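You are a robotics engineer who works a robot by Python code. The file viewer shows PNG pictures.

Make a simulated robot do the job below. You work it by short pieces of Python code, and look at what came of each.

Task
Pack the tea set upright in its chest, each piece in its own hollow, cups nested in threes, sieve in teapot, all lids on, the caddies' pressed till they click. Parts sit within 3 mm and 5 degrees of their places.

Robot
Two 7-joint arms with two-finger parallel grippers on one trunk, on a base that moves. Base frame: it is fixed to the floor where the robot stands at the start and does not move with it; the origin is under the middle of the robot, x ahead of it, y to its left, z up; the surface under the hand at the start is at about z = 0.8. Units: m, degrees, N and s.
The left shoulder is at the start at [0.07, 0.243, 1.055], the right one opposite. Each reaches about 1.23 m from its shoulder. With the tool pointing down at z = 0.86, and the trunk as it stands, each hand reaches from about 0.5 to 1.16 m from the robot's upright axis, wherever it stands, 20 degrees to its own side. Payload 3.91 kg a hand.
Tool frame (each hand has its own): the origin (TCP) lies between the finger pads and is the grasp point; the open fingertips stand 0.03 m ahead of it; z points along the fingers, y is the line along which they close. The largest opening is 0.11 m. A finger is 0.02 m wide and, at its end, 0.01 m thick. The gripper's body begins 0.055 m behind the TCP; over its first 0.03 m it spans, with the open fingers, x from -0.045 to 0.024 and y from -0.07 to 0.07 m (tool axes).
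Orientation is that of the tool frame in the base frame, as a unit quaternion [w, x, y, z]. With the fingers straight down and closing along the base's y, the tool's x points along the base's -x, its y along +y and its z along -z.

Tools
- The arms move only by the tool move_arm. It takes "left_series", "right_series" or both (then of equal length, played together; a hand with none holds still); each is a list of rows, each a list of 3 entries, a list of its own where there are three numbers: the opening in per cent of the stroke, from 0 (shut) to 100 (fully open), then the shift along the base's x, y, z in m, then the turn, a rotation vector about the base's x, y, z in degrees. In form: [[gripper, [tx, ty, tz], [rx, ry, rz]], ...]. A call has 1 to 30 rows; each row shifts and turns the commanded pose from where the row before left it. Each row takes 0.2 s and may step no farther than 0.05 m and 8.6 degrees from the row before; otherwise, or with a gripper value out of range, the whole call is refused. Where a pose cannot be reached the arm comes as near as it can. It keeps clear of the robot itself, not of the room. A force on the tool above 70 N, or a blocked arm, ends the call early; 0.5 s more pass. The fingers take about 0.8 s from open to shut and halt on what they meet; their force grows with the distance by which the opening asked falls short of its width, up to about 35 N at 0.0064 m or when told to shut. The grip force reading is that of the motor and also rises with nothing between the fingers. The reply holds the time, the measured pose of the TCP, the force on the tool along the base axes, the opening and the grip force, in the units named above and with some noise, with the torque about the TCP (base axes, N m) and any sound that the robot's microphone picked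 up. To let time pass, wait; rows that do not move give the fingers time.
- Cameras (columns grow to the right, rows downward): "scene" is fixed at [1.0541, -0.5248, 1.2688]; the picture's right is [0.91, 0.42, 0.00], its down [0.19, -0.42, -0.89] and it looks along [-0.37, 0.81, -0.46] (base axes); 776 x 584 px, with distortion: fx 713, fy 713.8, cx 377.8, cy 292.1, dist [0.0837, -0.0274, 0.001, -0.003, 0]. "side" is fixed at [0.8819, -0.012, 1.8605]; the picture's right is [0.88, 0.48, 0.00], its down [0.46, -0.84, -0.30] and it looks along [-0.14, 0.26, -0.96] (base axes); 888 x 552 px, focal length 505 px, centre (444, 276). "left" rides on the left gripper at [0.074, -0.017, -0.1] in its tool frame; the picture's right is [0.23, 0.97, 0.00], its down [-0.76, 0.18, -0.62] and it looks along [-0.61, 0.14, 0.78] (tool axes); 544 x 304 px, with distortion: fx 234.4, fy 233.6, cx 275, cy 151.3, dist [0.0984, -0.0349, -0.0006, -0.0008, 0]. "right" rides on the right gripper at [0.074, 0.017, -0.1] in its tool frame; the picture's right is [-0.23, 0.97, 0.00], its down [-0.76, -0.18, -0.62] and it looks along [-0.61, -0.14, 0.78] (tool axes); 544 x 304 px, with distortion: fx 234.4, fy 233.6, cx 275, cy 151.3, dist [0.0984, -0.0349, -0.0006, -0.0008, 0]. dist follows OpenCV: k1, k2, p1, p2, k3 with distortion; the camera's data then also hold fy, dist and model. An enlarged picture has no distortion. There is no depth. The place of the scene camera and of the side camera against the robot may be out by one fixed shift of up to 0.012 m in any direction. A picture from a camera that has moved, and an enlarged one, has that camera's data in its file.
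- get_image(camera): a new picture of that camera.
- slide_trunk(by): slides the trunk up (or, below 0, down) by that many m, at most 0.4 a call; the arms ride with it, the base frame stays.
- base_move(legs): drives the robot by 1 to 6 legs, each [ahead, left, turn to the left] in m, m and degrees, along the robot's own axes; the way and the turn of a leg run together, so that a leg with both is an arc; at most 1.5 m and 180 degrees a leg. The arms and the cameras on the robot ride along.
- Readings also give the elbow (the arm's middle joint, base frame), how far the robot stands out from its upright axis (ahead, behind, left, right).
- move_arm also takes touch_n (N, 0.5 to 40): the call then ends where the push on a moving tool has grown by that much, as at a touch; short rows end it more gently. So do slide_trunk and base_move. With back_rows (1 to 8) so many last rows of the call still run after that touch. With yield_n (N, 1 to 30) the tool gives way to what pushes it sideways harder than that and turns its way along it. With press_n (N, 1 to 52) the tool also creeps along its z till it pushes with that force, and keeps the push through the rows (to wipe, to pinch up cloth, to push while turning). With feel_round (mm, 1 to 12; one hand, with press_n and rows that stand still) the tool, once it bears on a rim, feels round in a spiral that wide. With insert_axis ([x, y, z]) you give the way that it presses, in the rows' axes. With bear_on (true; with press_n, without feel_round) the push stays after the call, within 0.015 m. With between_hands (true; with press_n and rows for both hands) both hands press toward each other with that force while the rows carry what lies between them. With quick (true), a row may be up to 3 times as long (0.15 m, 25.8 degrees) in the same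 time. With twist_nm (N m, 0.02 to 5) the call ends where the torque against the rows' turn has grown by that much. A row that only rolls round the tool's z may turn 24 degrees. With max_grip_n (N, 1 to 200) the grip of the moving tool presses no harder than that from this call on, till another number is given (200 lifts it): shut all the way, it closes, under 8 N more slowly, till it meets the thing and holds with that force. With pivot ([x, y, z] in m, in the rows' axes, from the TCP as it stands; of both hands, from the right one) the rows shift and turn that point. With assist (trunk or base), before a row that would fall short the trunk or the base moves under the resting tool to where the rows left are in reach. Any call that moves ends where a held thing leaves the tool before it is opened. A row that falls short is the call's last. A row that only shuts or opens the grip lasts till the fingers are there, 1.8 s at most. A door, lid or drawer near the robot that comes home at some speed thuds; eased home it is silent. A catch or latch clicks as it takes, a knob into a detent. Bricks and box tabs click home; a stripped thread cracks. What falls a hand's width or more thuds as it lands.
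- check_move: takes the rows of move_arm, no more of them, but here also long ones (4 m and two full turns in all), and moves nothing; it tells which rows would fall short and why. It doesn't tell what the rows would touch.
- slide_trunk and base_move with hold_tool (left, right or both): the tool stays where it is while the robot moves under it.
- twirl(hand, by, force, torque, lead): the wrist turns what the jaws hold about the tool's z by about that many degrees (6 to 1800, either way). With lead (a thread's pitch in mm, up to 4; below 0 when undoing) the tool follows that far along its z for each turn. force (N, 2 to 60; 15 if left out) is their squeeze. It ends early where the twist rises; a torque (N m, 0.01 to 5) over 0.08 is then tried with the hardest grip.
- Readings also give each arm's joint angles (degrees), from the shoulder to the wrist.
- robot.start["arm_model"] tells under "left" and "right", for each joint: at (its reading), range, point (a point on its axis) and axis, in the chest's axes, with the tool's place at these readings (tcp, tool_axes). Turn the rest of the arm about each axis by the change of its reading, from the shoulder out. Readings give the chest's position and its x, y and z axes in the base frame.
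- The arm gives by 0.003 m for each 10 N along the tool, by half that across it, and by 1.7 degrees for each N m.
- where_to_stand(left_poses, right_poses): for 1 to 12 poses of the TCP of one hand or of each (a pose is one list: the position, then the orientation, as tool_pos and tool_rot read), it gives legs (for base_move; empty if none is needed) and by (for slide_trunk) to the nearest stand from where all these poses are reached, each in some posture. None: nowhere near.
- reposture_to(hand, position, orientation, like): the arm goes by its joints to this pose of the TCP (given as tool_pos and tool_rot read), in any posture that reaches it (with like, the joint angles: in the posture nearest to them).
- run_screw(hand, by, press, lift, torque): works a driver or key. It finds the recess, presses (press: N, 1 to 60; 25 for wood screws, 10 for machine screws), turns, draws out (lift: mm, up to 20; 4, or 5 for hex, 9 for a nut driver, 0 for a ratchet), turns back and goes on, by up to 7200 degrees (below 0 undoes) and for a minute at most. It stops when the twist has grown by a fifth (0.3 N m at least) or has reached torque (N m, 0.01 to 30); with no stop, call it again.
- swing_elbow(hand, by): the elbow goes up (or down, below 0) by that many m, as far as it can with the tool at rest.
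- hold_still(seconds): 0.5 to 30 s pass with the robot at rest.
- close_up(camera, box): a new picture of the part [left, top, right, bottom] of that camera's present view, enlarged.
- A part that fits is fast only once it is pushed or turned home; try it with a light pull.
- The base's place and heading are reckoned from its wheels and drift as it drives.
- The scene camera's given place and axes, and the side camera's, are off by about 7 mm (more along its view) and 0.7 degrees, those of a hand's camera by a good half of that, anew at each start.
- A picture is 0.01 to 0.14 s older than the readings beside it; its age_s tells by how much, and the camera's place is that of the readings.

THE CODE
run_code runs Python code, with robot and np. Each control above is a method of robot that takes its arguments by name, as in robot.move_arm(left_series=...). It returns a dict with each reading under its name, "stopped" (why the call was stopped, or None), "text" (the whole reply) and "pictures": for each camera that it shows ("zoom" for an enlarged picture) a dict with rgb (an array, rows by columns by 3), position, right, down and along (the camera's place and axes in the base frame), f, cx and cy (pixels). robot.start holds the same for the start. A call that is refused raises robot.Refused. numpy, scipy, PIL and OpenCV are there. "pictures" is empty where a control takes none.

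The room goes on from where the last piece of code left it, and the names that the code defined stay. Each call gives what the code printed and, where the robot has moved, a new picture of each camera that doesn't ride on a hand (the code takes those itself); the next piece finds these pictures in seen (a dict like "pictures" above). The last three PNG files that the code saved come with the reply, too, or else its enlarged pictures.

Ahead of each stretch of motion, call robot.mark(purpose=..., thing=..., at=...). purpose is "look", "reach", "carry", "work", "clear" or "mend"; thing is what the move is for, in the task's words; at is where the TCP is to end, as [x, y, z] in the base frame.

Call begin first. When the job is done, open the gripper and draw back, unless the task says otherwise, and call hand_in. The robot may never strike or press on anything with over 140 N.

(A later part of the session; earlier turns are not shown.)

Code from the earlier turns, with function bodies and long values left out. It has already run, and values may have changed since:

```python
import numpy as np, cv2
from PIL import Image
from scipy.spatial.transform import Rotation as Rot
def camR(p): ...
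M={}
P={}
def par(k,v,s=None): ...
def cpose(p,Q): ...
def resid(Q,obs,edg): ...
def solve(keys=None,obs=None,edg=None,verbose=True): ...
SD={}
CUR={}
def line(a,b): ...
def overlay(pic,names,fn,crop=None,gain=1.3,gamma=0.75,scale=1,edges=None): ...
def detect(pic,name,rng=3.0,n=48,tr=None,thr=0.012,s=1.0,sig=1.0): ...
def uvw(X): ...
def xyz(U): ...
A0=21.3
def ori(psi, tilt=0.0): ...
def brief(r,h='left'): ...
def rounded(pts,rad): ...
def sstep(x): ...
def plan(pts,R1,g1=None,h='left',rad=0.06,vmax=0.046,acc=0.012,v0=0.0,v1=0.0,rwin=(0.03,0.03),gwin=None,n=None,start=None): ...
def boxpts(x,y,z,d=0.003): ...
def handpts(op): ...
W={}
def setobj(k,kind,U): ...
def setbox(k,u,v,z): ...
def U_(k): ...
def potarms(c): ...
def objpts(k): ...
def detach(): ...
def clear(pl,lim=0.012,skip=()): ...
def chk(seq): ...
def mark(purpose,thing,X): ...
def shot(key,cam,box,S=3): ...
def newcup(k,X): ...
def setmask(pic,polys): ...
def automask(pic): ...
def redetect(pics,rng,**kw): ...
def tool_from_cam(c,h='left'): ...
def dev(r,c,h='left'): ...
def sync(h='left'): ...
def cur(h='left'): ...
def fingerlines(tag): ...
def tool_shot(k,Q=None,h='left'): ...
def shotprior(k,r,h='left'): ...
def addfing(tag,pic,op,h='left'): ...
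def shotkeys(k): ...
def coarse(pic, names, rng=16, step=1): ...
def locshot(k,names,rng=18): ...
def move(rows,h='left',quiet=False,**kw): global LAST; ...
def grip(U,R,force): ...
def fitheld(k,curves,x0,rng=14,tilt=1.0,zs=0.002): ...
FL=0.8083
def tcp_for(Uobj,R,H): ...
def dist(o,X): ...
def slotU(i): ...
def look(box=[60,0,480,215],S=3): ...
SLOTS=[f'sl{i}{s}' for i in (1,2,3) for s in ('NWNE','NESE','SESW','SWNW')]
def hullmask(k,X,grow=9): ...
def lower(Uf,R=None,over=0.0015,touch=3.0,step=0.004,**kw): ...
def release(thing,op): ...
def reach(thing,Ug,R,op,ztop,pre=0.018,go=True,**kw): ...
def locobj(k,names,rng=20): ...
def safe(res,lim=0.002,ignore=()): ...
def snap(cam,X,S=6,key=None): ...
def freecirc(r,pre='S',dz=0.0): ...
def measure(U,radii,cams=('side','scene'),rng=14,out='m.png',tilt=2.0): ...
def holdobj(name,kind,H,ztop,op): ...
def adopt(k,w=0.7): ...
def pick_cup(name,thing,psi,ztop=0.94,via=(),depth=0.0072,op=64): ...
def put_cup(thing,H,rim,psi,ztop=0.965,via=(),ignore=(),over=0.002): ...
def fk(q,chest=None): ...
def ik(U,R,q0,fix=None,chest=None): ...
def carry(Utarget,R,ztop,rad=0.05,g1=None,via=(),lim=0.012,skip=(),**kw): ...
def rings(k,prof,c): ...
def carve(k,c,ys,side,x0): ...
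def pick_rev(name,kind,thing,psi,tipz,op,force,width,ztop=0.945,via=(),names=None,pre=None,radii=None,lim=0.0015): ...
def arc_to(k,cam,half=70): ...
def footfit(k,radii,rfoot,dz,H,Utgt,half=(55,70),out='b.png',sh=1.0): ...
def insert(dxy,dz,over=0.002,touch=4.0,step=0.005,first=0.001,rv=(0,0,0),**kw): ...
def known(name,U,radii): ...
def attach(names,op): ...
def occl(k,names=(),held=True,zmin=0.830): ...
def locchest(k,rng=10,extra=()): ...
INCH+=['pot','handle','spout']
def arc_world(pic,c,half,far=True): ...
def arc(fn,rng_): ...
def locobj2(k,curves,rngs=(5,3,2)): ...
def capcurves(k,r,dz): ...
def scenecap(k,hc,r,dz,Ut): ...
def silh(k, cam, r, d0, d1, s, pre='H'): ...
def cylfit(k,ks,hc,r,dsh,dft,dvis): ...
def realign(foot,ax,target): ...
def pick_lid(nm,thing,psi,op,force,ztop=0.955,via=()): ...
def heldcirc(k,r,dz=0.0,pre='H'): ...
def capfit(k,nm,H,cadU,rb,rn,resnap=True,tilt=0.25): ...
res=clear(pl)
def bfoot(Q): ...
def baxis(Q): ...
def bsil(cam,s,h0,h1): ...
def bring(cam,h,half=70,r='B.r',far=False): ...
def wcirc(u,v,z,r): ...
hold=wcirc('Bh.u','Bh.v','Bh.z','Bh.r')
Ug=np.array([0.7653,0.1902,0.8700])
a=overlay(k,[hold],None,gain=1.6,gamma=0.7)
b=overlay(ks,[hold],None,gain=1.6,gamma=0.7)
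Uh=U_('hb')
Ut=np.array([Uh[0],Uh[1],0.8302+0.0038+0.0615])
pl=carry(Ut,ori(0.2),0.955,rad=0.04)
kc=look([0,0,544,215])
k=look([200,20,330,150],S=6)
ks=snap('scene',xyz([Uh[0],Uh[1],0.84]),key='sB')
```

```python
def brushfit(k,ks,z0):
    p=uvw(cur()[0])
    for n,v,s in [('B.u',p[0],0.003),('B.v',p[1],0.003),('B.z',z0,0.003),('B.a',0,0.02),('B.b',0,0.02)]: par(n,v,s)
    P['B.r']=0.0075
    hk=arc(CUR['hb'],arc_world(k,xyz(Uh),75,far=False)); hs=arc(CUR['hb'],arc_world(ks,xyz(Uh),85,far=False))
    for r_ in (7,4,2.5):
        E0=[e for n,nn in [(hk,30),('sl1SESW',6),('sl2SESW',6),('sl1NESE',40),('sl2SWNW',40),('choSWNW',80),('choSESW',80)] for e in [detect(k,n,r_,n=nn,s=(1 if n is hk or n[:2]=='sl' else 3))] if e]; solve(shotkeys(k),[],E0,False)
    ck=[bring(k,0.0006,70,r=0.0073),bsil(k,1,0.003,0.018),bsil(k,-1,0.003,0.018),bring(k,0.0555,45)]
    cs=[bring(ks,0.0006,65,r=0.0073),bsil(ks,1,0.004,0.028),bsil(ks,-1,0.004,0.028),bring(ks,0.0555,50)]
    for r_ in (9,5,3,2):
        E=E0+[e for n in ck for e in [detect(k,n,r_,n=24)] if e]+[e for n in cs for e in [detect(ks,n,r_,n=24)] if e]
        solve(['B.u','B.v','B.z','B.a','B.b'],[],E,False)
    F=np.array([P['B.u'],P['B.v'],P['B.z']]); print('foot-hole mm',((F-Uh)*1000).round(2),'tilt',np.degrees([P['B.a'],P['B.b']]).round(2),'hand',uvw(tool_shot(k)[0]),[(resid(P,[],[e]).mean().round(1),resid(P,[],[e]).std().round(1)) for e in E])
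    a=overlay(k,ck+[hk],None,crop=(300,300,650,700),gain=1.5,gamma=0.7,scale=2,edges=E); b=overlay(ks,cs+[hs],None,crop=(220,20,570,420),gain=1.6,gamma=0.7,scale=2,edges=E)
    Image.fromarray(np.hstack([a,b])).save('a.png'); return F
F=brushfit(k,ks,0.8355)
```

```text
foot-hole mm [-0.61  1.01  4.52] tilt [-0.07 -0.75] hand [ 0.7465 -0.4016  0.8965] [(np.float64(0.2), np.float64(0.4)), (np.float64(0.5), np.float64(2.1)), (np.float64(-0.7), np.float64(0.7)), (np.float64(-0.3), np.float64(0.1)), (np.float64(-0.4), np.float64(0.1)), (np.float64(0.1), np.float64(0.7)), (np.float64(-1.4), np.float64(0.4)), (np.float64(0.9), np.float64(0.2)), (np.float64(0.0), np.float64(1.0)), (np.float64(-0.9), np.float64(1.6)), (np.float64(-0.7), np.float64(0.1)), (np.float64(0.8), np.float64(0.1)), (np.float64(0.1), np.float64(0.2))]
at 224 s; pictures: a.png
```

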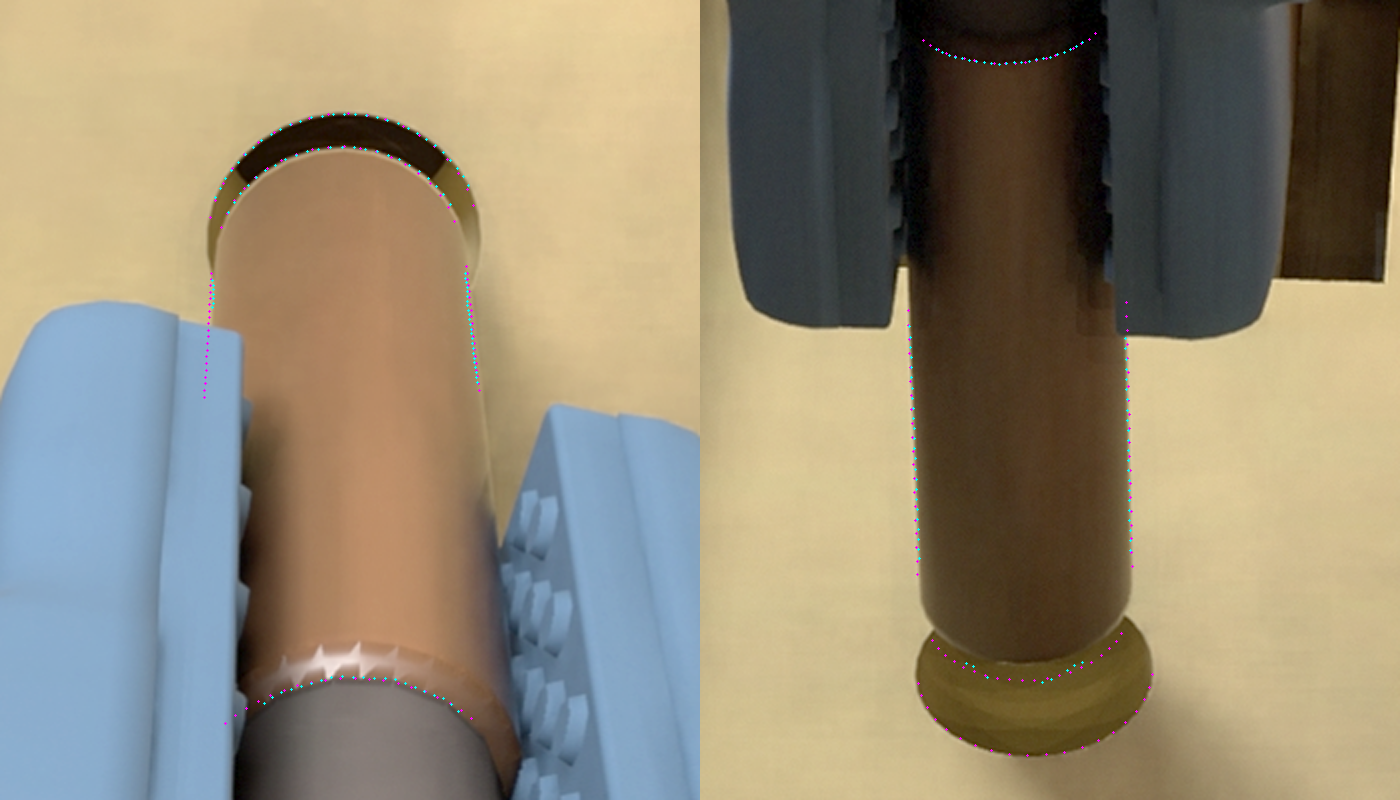

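```python
def brushfit(k,ks,F0,rngs=(4,3,2)):
    for n,v,s in [('B.u',F0[0],0.003),('B.v',F0[1],0.003),('B.z',F0[2],0.003),('B.a',0,0.02),('B.b',0,0.02),('B.h',0.054,0.003)]: par(n,v,s)
    P['B.r']=0.00742
    hk=arc(CUR['hb'],arc_world(k,xyz(Uh),75,far=False)); hs=arc(CUR['hb'],arc_world(ks,xyz(Uh),85,far=False))
    for r_ in (7,4,2.5):
        E0=[e for n,nn in [(hk,30),('sl1SESW',6),('sl2SESW',6),('sl1NESE',40),('sl2SWNW',40),('choSWNW',80),('choSESW',80)] for e in [detect(k,n,r_,n=nn,s=(1 if n is hk or n[:2]=='sl' else 3))] if e]; solve(shotkeys(k),[],E0,False)
    ck=[bring(k,0.0006,70,r=0.0072),bsil(k,1,0.003,0.012),bsil(k,-1,0.003,0.012),bring(k,'B.h',45)]
    cs=[bring(ks,0.0006,65,r=0.0072),bsil(ks,1,0.004,0.028),bsil(ks,-1,0.004,0.028),bring(ks,'B.h',50)]
    for r_ in rngs:
        E=E0+[e for n in ck for e in [detect(k,n,r_+(4 if n is ck[-1] else 0),n=24)] if e]+[e for n in cs for e in [detect(ks,n,r_+(4 if n is cs[-1] else 0),n=24)] if e]
        solve(['B.u','B.v','B.z','B.a','B.b','B.h'],[],E,False)
    F=np.array([P['B.u'],P['B.v'],P['B.z']]); print('foot-hole mm',((F-Uh)*1000).round(2),'tilt',np.degrees([P['B.a'],P['B.b']]).round(2),'h',P['B.h'],'hand',uvw(tool_shot(k)[0]),[(float(resid(P,[],[e]).mean().round(1)),float(resid(P,[],[e]).std().round(1))) for e in E])
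    a=overlay(k,ck+[hk],None,crop=(300,300,650,700),gain=1.5,gamma=0.7,scale=2,edges=E); b=overlay(ks,cs+[hs],None,crop=(220,20,570,420),gain=1.6,gamma=0.7,scale=2,edges=E)
    Image.fromarray(np.hstack([a,b])).save('a.png'); return F
F=brushfit(k,ks,Uh+[-0.0005,0.0015,0.0057])
```

```text
foot-hole mm [-0.76  1.5   5.52] tilt [ 0.08 -0.58] h 0.05383557741469046 hand [ 0.7463 -0.4009  0.8981] [(0.3, 0.4), (-0.6, 0.1), (-0.2, 0.2), (0.4, 0.0), (-0.2, 0.1), (0.2, 0.7), (-0.0, 0.5), (0.6, 0.3), (0.7, 2.5), (-0.1, 0.7), (0.2, 0.2), (0.4, 0.2), (0.0, 0.4)]
at 224 s; pictures: a.png
```

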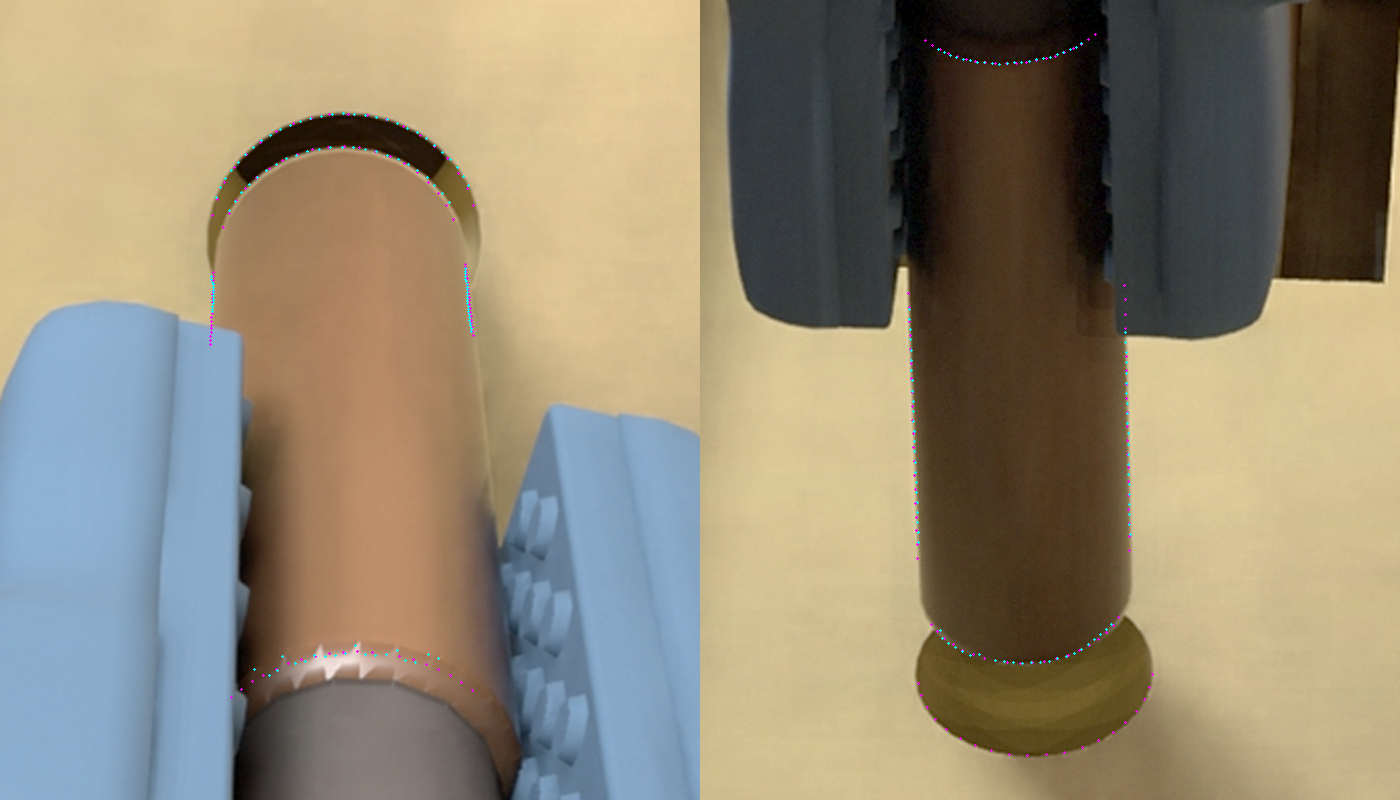

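```python
adopt(kc,0.9)
r=insert((0.00075,-0.0015),0.0055+0.0219,over=0.002,touch=4,step=0.004,first=0.001)
ks=snap('scene',xyz([Uh[0],Uh[1],0.84]),key='sB'); Image.fromarray(overlay(ks,['hb'],None,gain=1.6,gamma=0.7)).save('b.png')
```

```text
t=226.1 stop=stopped in row 9 (left hand): the force on the tool changed by as much as was asked; the commanded pose now lies on the row's line, as far along as the tool got uvz=[ 0.7461 -0.4033  0.8697] meas-want=[-1.  -0.6  1.9] psi=0.21 tilt=[ 0.11 -0.05] F=[0.0, 1.0, 0.2] open=0.0137 grip=20.3 j=[86.2, 14.3, -82.5, 81.5, 84.9, -95.5, -1.9]
   | stopped in row 9 (left hand): the force on the tool changed by as much as was asked; the commanded pose now lies on the row's line, as far along as the tool got
at 226 s; pictures: scene, side, b.png
```

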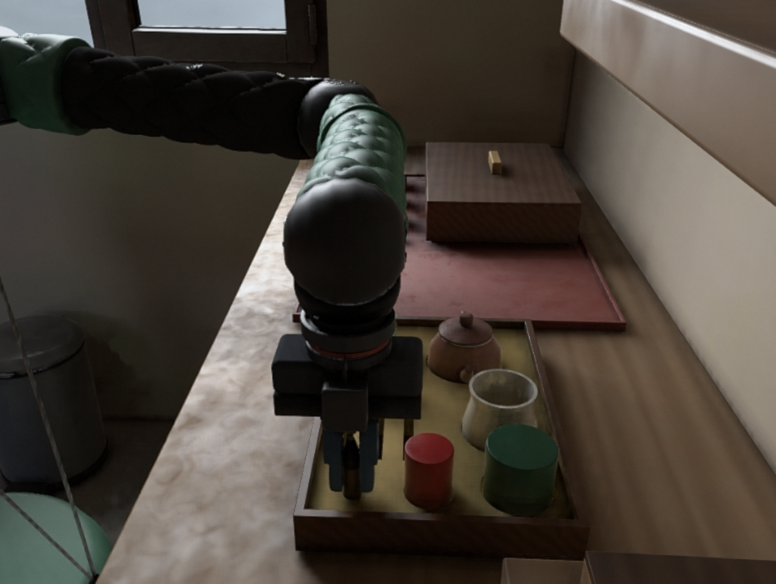

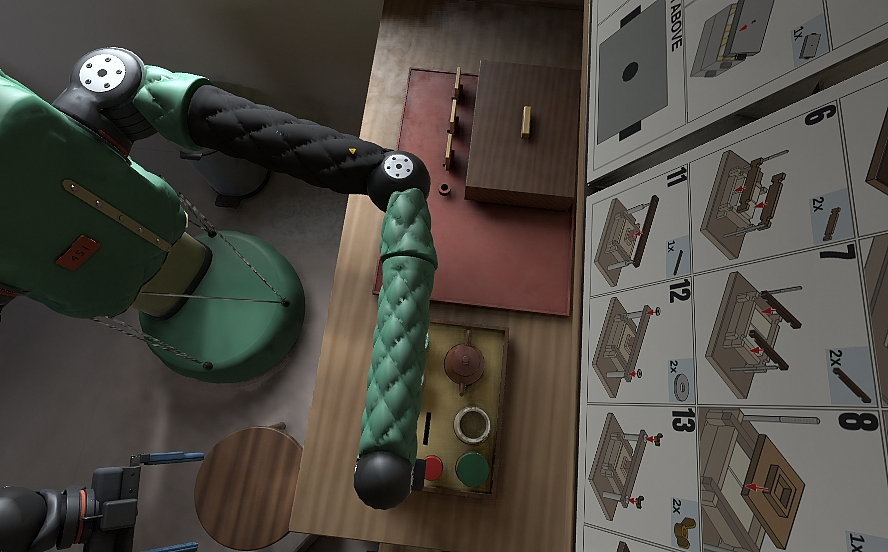

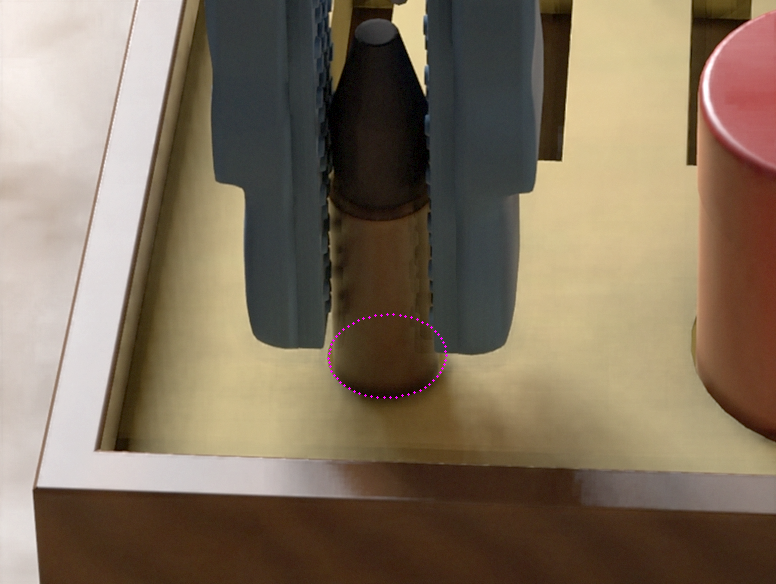

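```python
release('brush',24)
W['br']=('rev',np.array([Uh[0],Uh[1],FL]),W['br'][2]); INCH.append('br')
def coU(i): return uvw([P[f'co{i}.x'],P[f'co{i}.y'],P['co.z']])
Uc=coU(1); print(Uc,[np.degrees(P[f'co{i}.a'])-A0 for i in (1,2,3)])
Ug=np.array([Uc[0],Uc[1],0.8735])
pl=reach('coaster',Ug,ori(0.0),24,0.935,pre=0.030,go=False,rad=0.03)
res=clear(pl); safe(res,0.002,ignore=('br',))
print(uvw(pl['ps']).round(3)[[0,1,2,3,4,5,-5,-4,-3,-2,-1]])
mark('reach','coaster',xyz(Ug)); move(pl['rows'])
def coL(i): return [f'co{i}{e}' for e in ('NWNE','NESE','SESW','SWNW')]
k=look([100,0,450,215]); overlay(k,coL(1)+coL(2)+['lidSWNW','lidSESW'],'a.png',gain=1.3,gamma=0.8)
ks=snap('scene',xyz([0.7655,0.27,0.86]),key='sB'); overlay(ks,coL(1),'b.png',gain=1.6,gamma=0.7)
```

```text
t=226.9 stop=None uvz=[ 0.7459 -0.4034  0.8698] meas-want=[-0.5 -0.3  0.4] psi=0.21 tilt=[0.08 0.02] F=[-0.2, -0.2, 0.8] open=0.027 grip=0.1 j=[86.3, 14.3, -82.6, 81.5, 84.9, -95.6, -1.8]
[0.7654 0.2703 0.8672] [np.float64(0.005748732639883514), np.float64(-0.061678484611721984), np.float64(0.09746280810406205)]
21 rows; near: hand-br 4.8@1, hand-foam 11.1@1, hand-co1 10.8@21
[[ 0.746 -0.403  0.87 ]
 [ 0.746 -0.403  0.876]
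 [ 0.746 -0.403  0.894]
 [ 0.746 -0.399  0.924]
 [ 0.747 -0.361  0.935]
 [ 0.748 -0.316  0.935]
 [ 0.764  0.223  0.935]
 [ 0.765  0.252  0.934]
 [ 0.765  0.267  0.92 ]
 [ 0.765  0.27   0.908]
 [ 0.765  0.27   0.904]]
t=232.1 stop=None uvz=[0.7696 0.2697 0.9045] meas-want=[ 4.2 -0.6  1. ] psi=-0.28 tilt=[ 0.13 -0.2 ] F=[0.3, -0.4, 0.0] open=0.027 grip=0.0 j=[80.2, 82.3, -73.8, 116.0, 91.4, -95.9, -35.4]
at 232 s; pictures: scene, side, a.png, b.png
```

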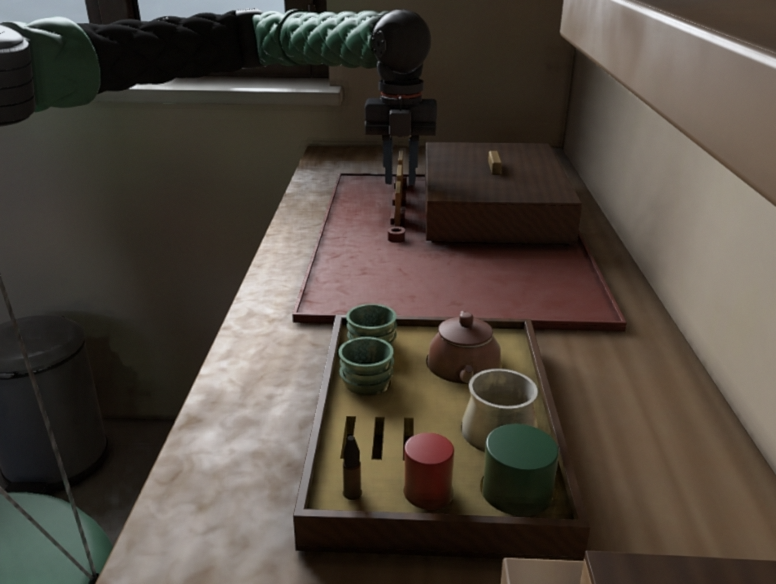

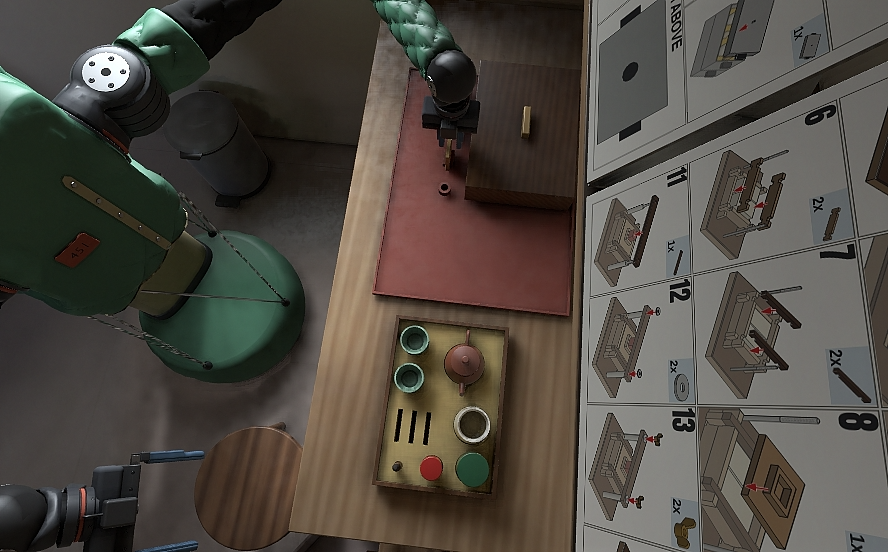

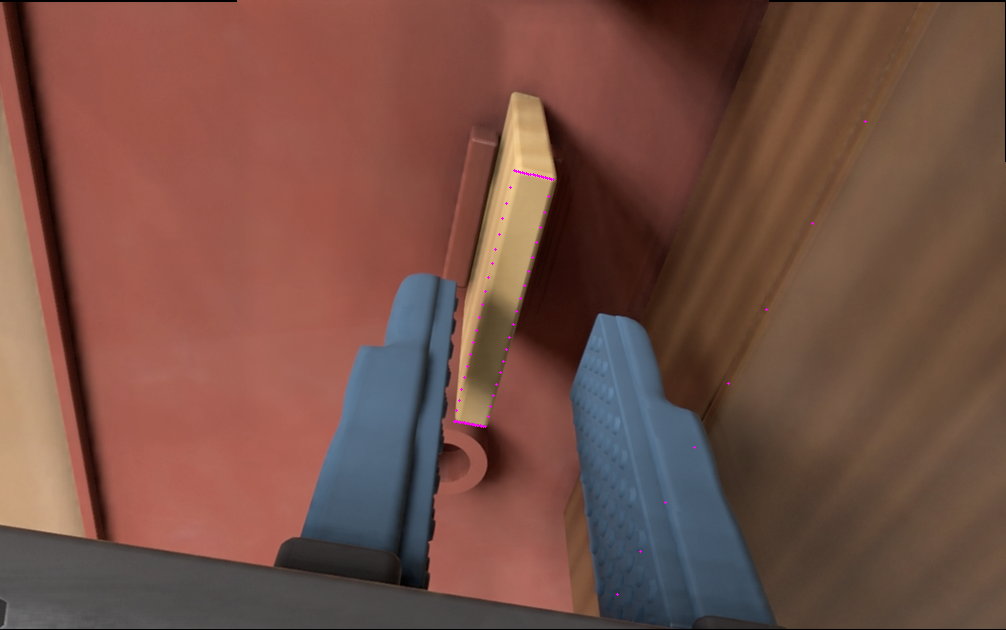

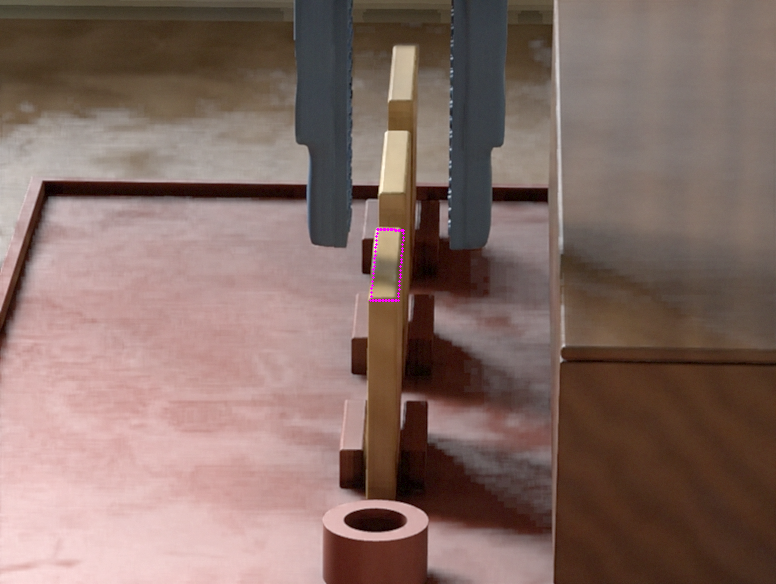

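```python
def cpt(su,sv,sz,ins=0.0):
    def fn(Q):
        Rc=Rot.from_rotvec([Q['C.ru'],Q['C.rv'],Q['C.rz']])
        return xyz(np.array([Q['C.u'],Q['C.v'],Q['C.z']])+Rc.apply([su*Q['C.w'],sv*Q['C.l'],sz*Q['C.h']]))
    return fn
def cedge(a,b): return line(cpt(*a),cpt(*b))
CE=dict(tE=cedge((1,-1,1),(1,1,1)),tW=cedge((-1,-1,1),(-1,1,1)),tN=cedge((-.8,1,1),(.8,1,1)),tS=cedge((-.8,-1,1),(.8,-1,1)),
        bN=cedge((-.75,1,0),(.75,1,0)),bS=cedge((-.75,-1,0),(.75,-1,0)),bW=cedge((-1,-1,0),(-1,1,0)),bE=cedge((1,-1,0),(1,1,0)),
        vNE=cedge((1,1,0),(1,1,1)),vNW=cedge((-1,1,0),(-1,1,1)),vSE=cedge((1,-1,0),(1,-1,1)),vSW=cedge((-1,-1,0),(-1,-1,1)))
def sub(f,a,b): return arc(f,[(a,b)])
CK=['C.u','C.v','C.z','C.ru','C.rv','C.rz']
def cinit(F,yaw=0,zs=0.003):
    for n,v,s in [('C.u',F[0],0.003),('C.v',F[1],0.003),('C.z',F[2],zs),('C.ru',0,0.015),('C.rv',0,0.015),('C.rz',np.radians(yaw),0.015)]: par(n,v,s)
for n,v,s in [('C.w',0.0036,0.0005),('C.l',0.0295,0.001),('C.h',0.059,0.001)]: par(n,v,s)
cinit([Uc[0],Uc[1],FL],zs=0.0002)
ck=[(CE['tE'],24),(CE['tS'],6),(CE['bN'],6),(CE['vNE'],16),(sub(CE['bW'],0.78,1),6),(sub(CE['vSW'],0.6,1),8)]
cs=[(sub(CE['vSW'],0.2,1),20),(CE['bS'],6),(CE['tS'],6),(sub(CE['vSE'],0.0,0.3),8),(CE['tW'],8)]
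hs_=wcirc('Bh.u','Bh.v','Bh.z','Bh.r')
for r_ in (5,3,2):
    E=[e for n,nn in ck+[(hs_,40)] for e in [detect(k,n,r_,n=nn)] if e]+[e for n,nn in cs for e in [detect(ks,n,min(r_,3),n=nn)] if e]+[e for n in ['lidSWNW'] for e in [detect(k,n,r_,n=60,s=3)] if e]
    solve(shotkeys(k)+CK+['C.w','C.l','C.h'],[],E,False)
print({n:(round(float(P[n]),4),round(float(SD[n]),4)) for n in CK+['C.w','C.l','C.h']}, uvw(tool_shot(k)[0]),[(float(resid(P,[],[e]).mean().round(1)),float(resid(P,[],[e]).std().round(1))) for e in E])
a=overlay(k,list(CE.values()),None,crop=(400,70,620,470),gain=1.3,gamma=0.8,scale=2.5,edges=E); b=overlay(ks,[c for c,_ in cs],None,crop=(300,200,480,533),gain=1.6,gamma=0.7,scale=3,edges=E)
Image.fromarray(np.hstack([a[:999],b[:999]])).save('a.png')
```

```text
{'C.u': (0.7651, 0.0001), 'C.v': (0.2704, 0.0002), 'C.z': (0.8088, 0.0001), 'C.ru': (-0.0168, 0.0042), 'C.rv': (-0.0049, 0.0016), 'C.rz': (0.0053, 0.0018), 'C.w': (0.0038, 0.0), 'C.l': (0.0302, 0.0001), 'C.h': (0.0587, 0.0002)} [0.769  0.2699 0.9051] [(0.2, 1.2), (0.2, 0.3), (-0.1, 0.1), (0.1, 0.5), (0.3, 0.3), (0.2, 0.2), (0.1, 0.1), (-0.2, 0.8), (-0.6, 0.3), (0.2, 0.3), (0.1, 1.0), (0.2, 0.3), (-0.2, 0.1)]
at 232 s; pictures: a.png
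```

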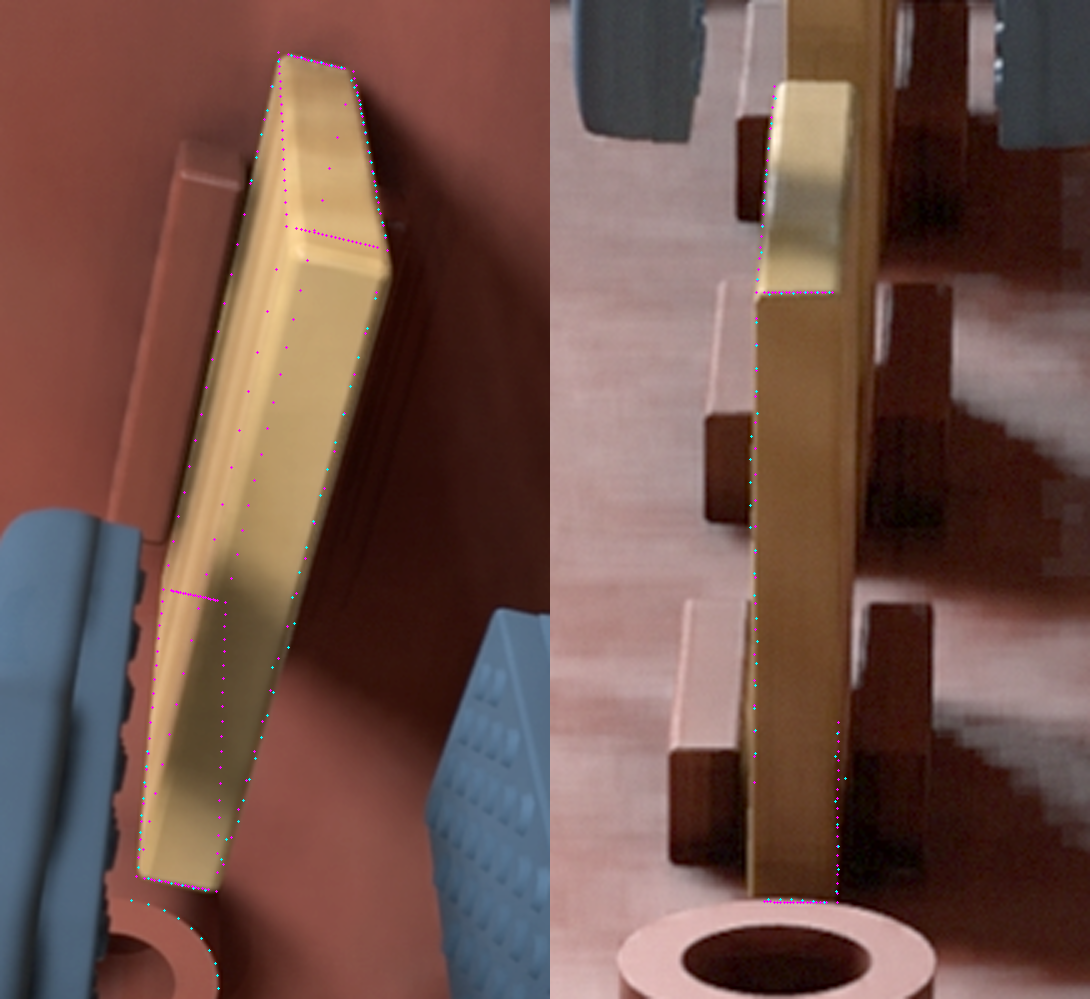

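```python
adopt(k,0.85)
Ug=np.array([0.7651,0.2703,0.8735]); mark('reach','coaster',xyz(Ug))
r=grip(Ug,ori(0.1),25)
k=look([170,0,370,200],S=5); ks=snap('scene',xyz([0.7655,0.27,0.85]),key='sB')
cinit([0.7651,0.2703,FL],zs=0.0002)
Image.fromarray(overlay(k,list(CE.values())+[hs_],None,gain=1.3,gamma=0.8)).save('a.png');Image.fromarray(overlay(ks,[],None,gain=1.6,gamma=0.7)).save('b.png')
```

```text
5 rows; near: 
t=234.7 stop=None uvz=[0.765  0.2704 0.8731] meas-want=[-0.5  0.3 -1.5] psi=0.17 tilt=[-0.25  0.2 ] F=[0.5, -0.2, 0.8] open=0.0071 grip=27.2 j=[77.7, 82.7, -74.8, 116.6, 89.8, -93.4, -34.8]
at 235 s; pictures: scene, side, a.png, b.png
```

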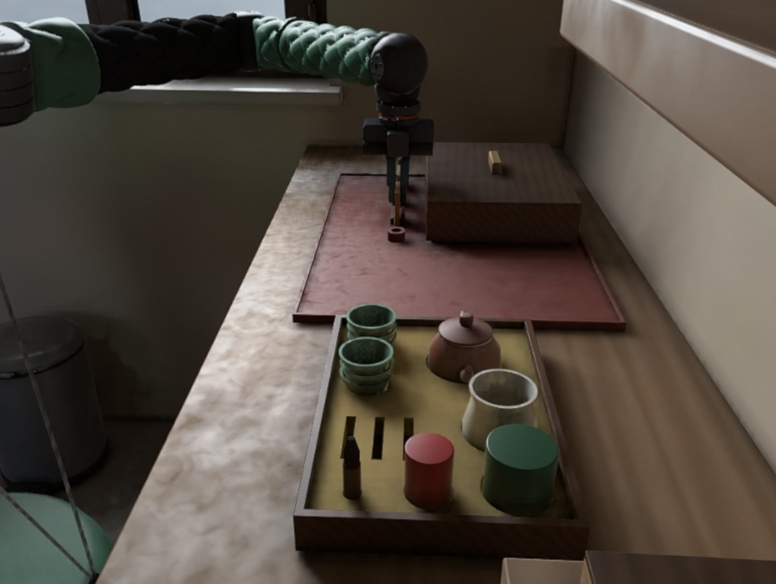

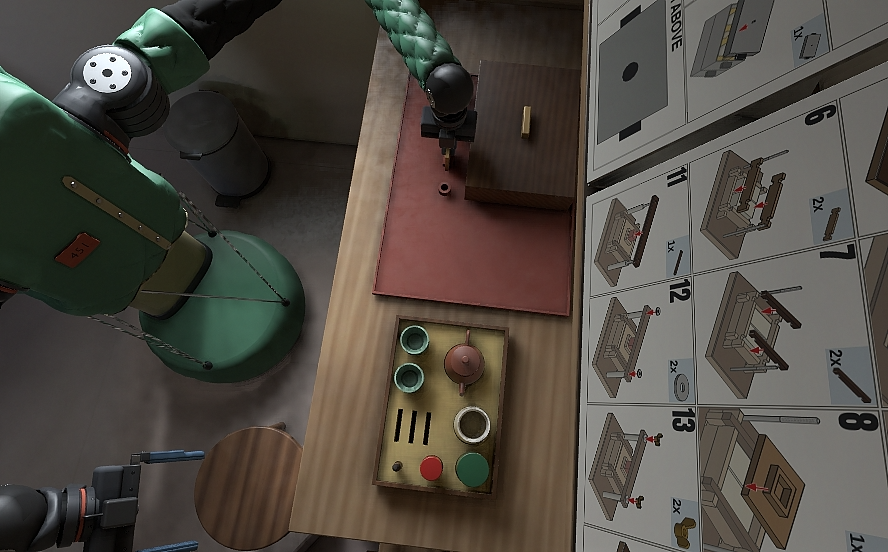

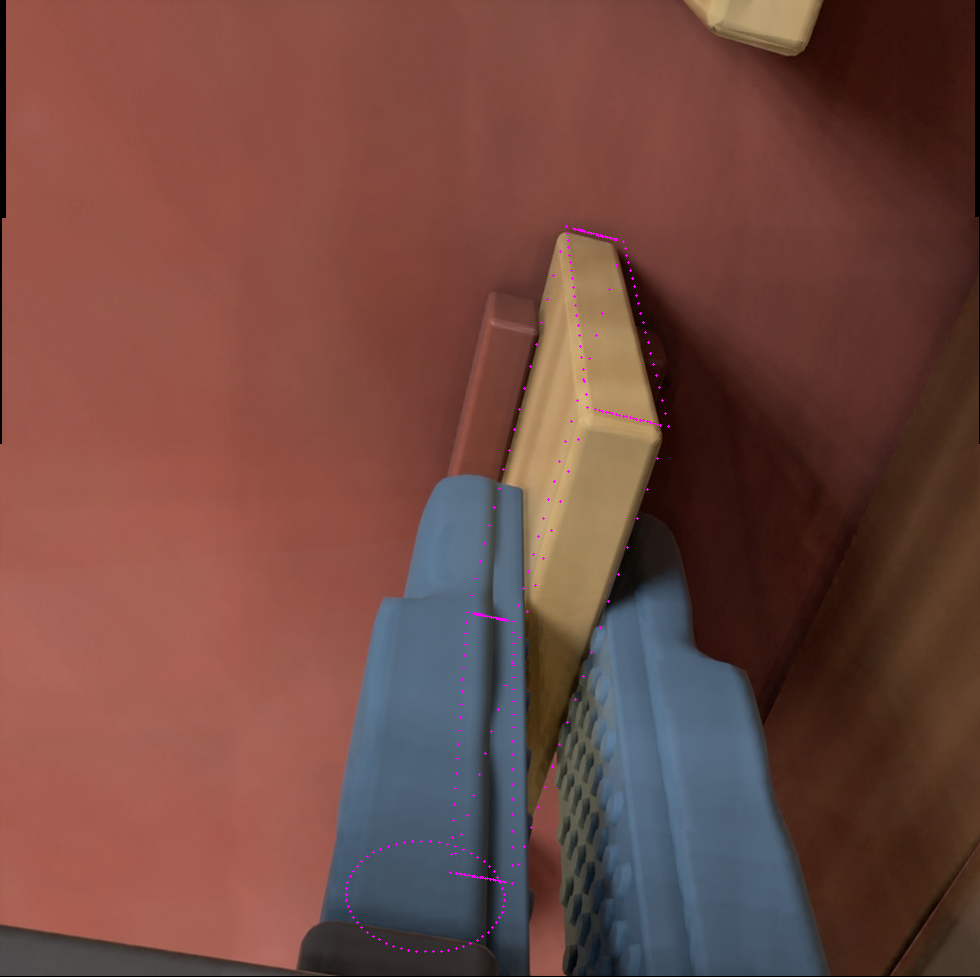

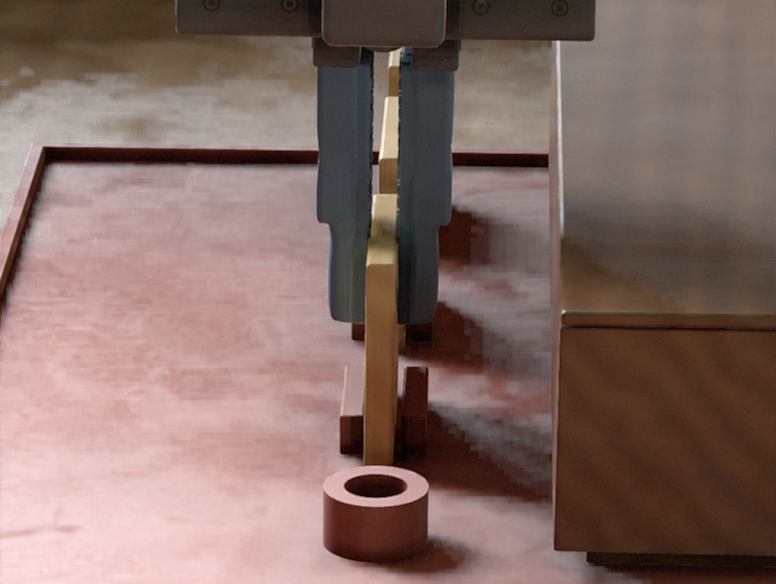

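```python
def holdco(n):
    p=uvw(cur()[0]); setbox(n,(p[0]-0.0039,p[0]+0.0039),(p[1]-0.03,p[1]+0.03),(FL,FL+0.0595)); attach([n],0.008); return p[2]-FL
hz=holdco('co1'); S3=slotU(3); print(S3,hz)
Ut=np.array([S3[0],S3[1],0.8302+0.0038+hz])
pl=carry(Ut,ori(0.2),0.958,rad=0.035)
res=clear(pl); safe(res,0.002,ignore=('cos1','tray'))
print(uvw(pl['ps']).round(4)[[0,1,2,3,4,5,-5,-4,-3,-2,-1]])
mark('carry','coaster',xyz([S3[0],S3[1],FL+hz])); move(pl['rows'])
kc=look([0,0,544,215]); Ec=locchest(kc)
k=look([190,0,340,150],S=6); ks=snap('scene',xyz([S3[0],S3[1],0.85]),key='sB')
p=uvw(tool_shot(kc)[0]); cinit([p[0],p[1],p[2]-hz],0.2)
Image.fromarray(overlay(k,SLOTS,None,gain=1.3,gamma=0.8)).save('a.png');Image.fromarray(overlay(ks,SLOTS,None,gain=1.6,gamma=0.7)).save('b.png')
```

```text
[ 0.7926 -0.3294  0.8302] 0.0648369093773149
21 rows; near: held-cos1 -5.9@1, held-tray 1.6@1, held-foam 3.2@21
[[ 0.765   0.2704  0.8731]
 [ 0.765   0.2704  0.8791]
 [ 0.765   0.2704  0.8962]
 [ 0.765   0.2703  0.9244]
 [ 0.7659  0.2513  0.9556]
 [ 0.7679  0.2074  0.958 ]
 [ 0.7918 -0.3114  0.9552]
 [ 0.7926 -0.3281  0.9348]
 [ 0.7926 -0.3294  0.9151]
 [ 0.7926 -0.3294  0.9031]
 [ 0.7926 -0.3294  0.8988]]
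t=240.0 stop=None uvz=[ 0.7924 -0.3291  0.8985] meas-want=[-0.9  1.2 -1.4] psi=0.28 tilt=[0.13 0.17] F=[0.1, -0.4, -1.2] open=0.0071 grip=27.3 j=[87.2, 21.4, -80.7, 84.4, 86.1, -97.7, -6.0]
L71 hand [ 0.792  -0.3283  0.8981] vs est mm [-0.4  0.7 -0.4] rms 0.25 207 sd [0.18 0.18 0.08]
at 240 s; pictures: scene, side, a.png, b.png
```

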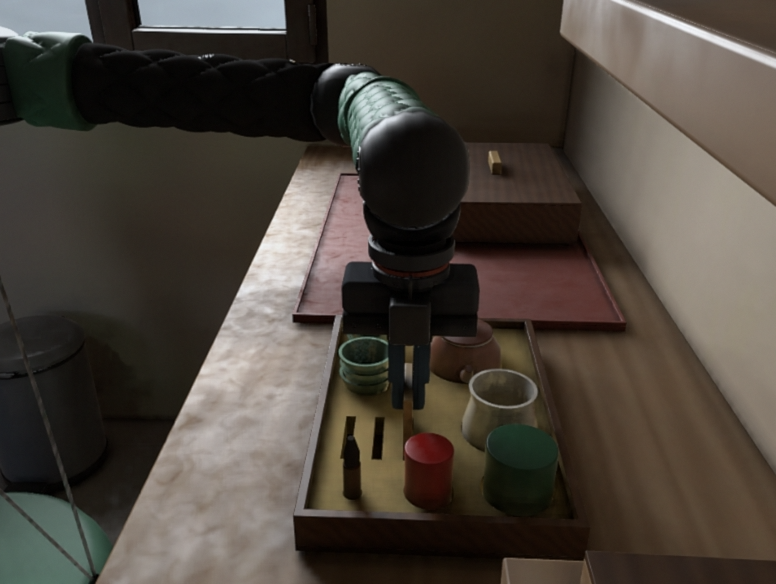

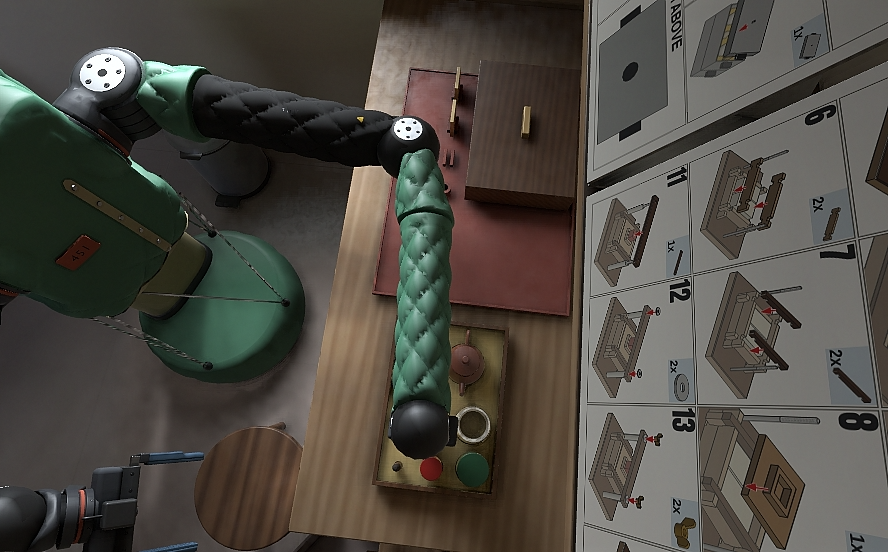

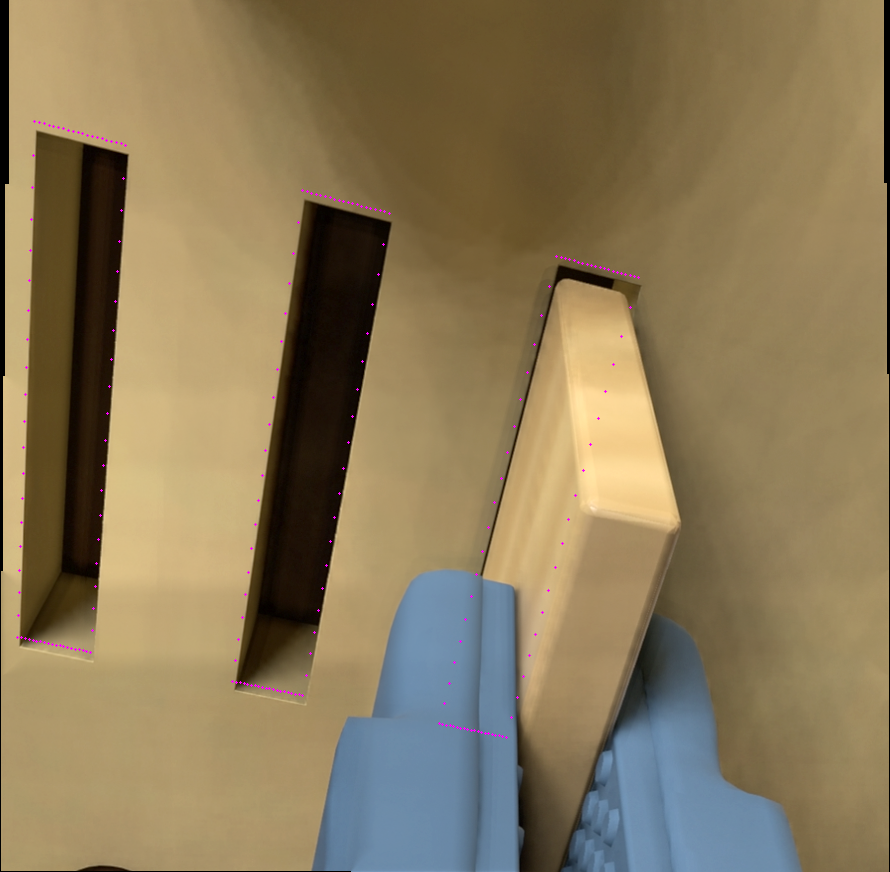

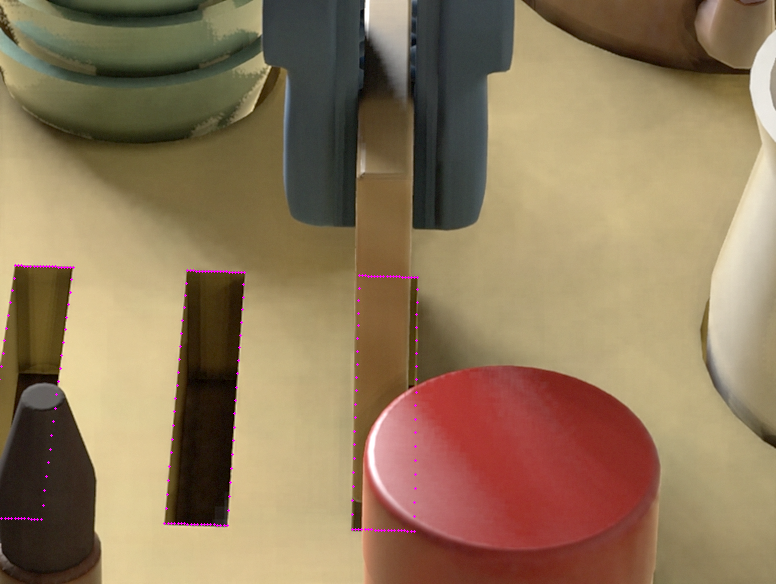

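```python
RHO=0.001
def redge(cam,a,b,t0=0.0,t1=1.0):
    # outline of a rounded edge of the coaster, a and b are corner signs
    def fn(Q,t):
        Rc=Rot.from_rotvec([Q['C.ru'],Q['C.rv'],Q['C.rz']]); c=np.array([Q['C.u'],Q['C.v'],Q['C.z']])+Rc.apply([0,0,Q['C.h']/2])
        hs=np.array([Q['C.w']-RHO,Q['C.l']-RHO,Q['C.h']/2-RHO]); A=xyz(c+Rc.apply(hs*a)); B=xyz(c+Rc.apply(hs*b))
        out=xyz(Rc.apply((np.array(a)+np.array(b))/2.0)); n=np.cross(B-A,cpose(M[cam],Q)[0]-A); n/=np.linalg.norm(n); n*=np.sign(n@out)
        return A+RHO*n+(B-A)[None]*(t0+(t1-t0)*t)[:,None]
    fn.closed=False; return fn
def slotL(i): return [f'sl{i}{e}' for e in ('NWNE','NESE','SESW','SWNW')]
def coastfit(k,ks,i,free=(),south=(0,1),rngs=(7,4,3,2),dims=False,refs=None):
    S=slotU(i)
    refs=refs if refs is not None else [n for j in range(1,i) for n in slotL(j)]
    own=[(CUR[f'sl{i}NWNE'],8),(sub(CUR[f'sl{i}SWNW'],0.45,1.0),16)]
    allr=[(CUR[n],8 if n[-4:] in('NWNE','SESW') else 20) if isinstance(n,str) else n for n in refs]
    M[k]['mask']=~cv2.erode(M[k]['valid'].astype(np.uint8),np.ones((13,13))).astype(bool)
    for j in range(3): P[f'{k}.t{j}']=(camR(M[k])@(tool_shot(kc)[0]-tool_from_cam(M[k])[0]))[j]; P[f'{k}.r{j}']=0
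    sh=coarse(k,[c for c,_ in allr+own[:1]],12); P[k+'.t0']-=sh[0]*0.175/M[k]['f']; P[k+'.t1']-=sh[1]*0.175/M[k]['f']
    for r_ in (4,2.5,2):
        E0=[e for n,nn in allr+(own if r_<3 else own[:1]) for e in [detect(k,n,r_,n=nn)] if e]; solve(shotkeys(k),[],E0,False)
    ck=[(redge(k,(-1,1,-1),(1,1,-1)),8),(redge(k,(1,1,-1),(1,1,1)),20),(redge(k,(1,1,1),(1,-1,1),0,0.22),12),(redge(k,(-1,1,-1),(-1,-1,-1),0,0.55),20)]
    cs=[(redge(ks,(-1,-1,-1),(-1,-1,1),0.05,0.8),20),(redge(ks,(1,-1,-1),(1,-1,1),0.45,0.8),12),(redge(ks,(-1,-1,-1),(1,-1,-1),*south),6)]
    for r_ in rngs:
        E=E0+[e for n,nn in ck for e in [detect(k,n,r_,n=nn)] if e]+[e for n,nn in cs for e in [detect(ks,n,min(r_,5),n=nn)] if e]
        solve(CK+(['C.w','C.l','C.h'] if dims else []),[],E,False)
    return E,ck,cs,allr+own
def coastrep(i,E,ck,cs,rf,crop=(440,220,760,680),crop2=(300,140,460,584)):
    S=slotU(i); F=np.array([P['C.u'],P['C.v'],P['C.z']]); Rc=Rot.from_rotvec([P['C.ru'],P['C.rv'],P['C.rz']])
    print('foot-slot mm',((F-S)*1000).round(2),'sd',(np.array([SD[n] for n in CK[:3]])*1000).round(2),'rot deg',np.degrees([P[n] for n in CK[3:]]).round(2),'sd',np.degrees([SD[n] for n in CK[3:]]).round(2),'slot yaw',round(np.degrees(P['ch.a'])-A0,2),'hand',uvw(tool_shot(k)[0]),'dims',[round(float(P[n])*1000,2) for n in ('C.w','C.l','C.h')])
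    print([(float(resid(P,[],[e]).mean().round(1)),float(resid(P,[],[e]).std().round(1))) for e in E[-7:]])
    a=overlay(k,[c for c,_ in ck+rf],None,crop=crop,gain=1.3,gamma=0.8,scale=2,edges=E); b=overlay(ks,[c for c,_ in cs],None,crop=crop2,gain=1.6,gamma=0.7,scale=2,edges=E)
    h=min(len(a),len(b)); Image.fromarray(np.hstack([a[:h],b[:h]])).save('a.png'); return F-S
par('C.w',0.00395,0.0002);par('C.l',0.030,0.0004);par('C.h',0.0597,0.0005)
cinit([p[0],p[1],p[2]-hz],0.2,zs=0.0007)
o=coastfit(k,ks,3,south=(-0.1,0.15),dims=True); d=coastrep(3,*o)
```

```text
foot-slot mm [-0.95  0.9   2.97] sd [0.04 0.2  0.39] rot deg [-0.12  0.1   0.48] sd [0.17 0.09 0.08] slot yaw 0.2 hand [ 0.7919 -0.3285  0.8974] dims [3.95, 29.7, 59.56]
[(0.1, 0.2), (-0.0, 0.1), (0.0, 0.2), (0.1, 0.3), (0.1, 0.2), (-0.2, 0.9), (-0.0, 0.3)]
at 240 s; pictures: a.png
```

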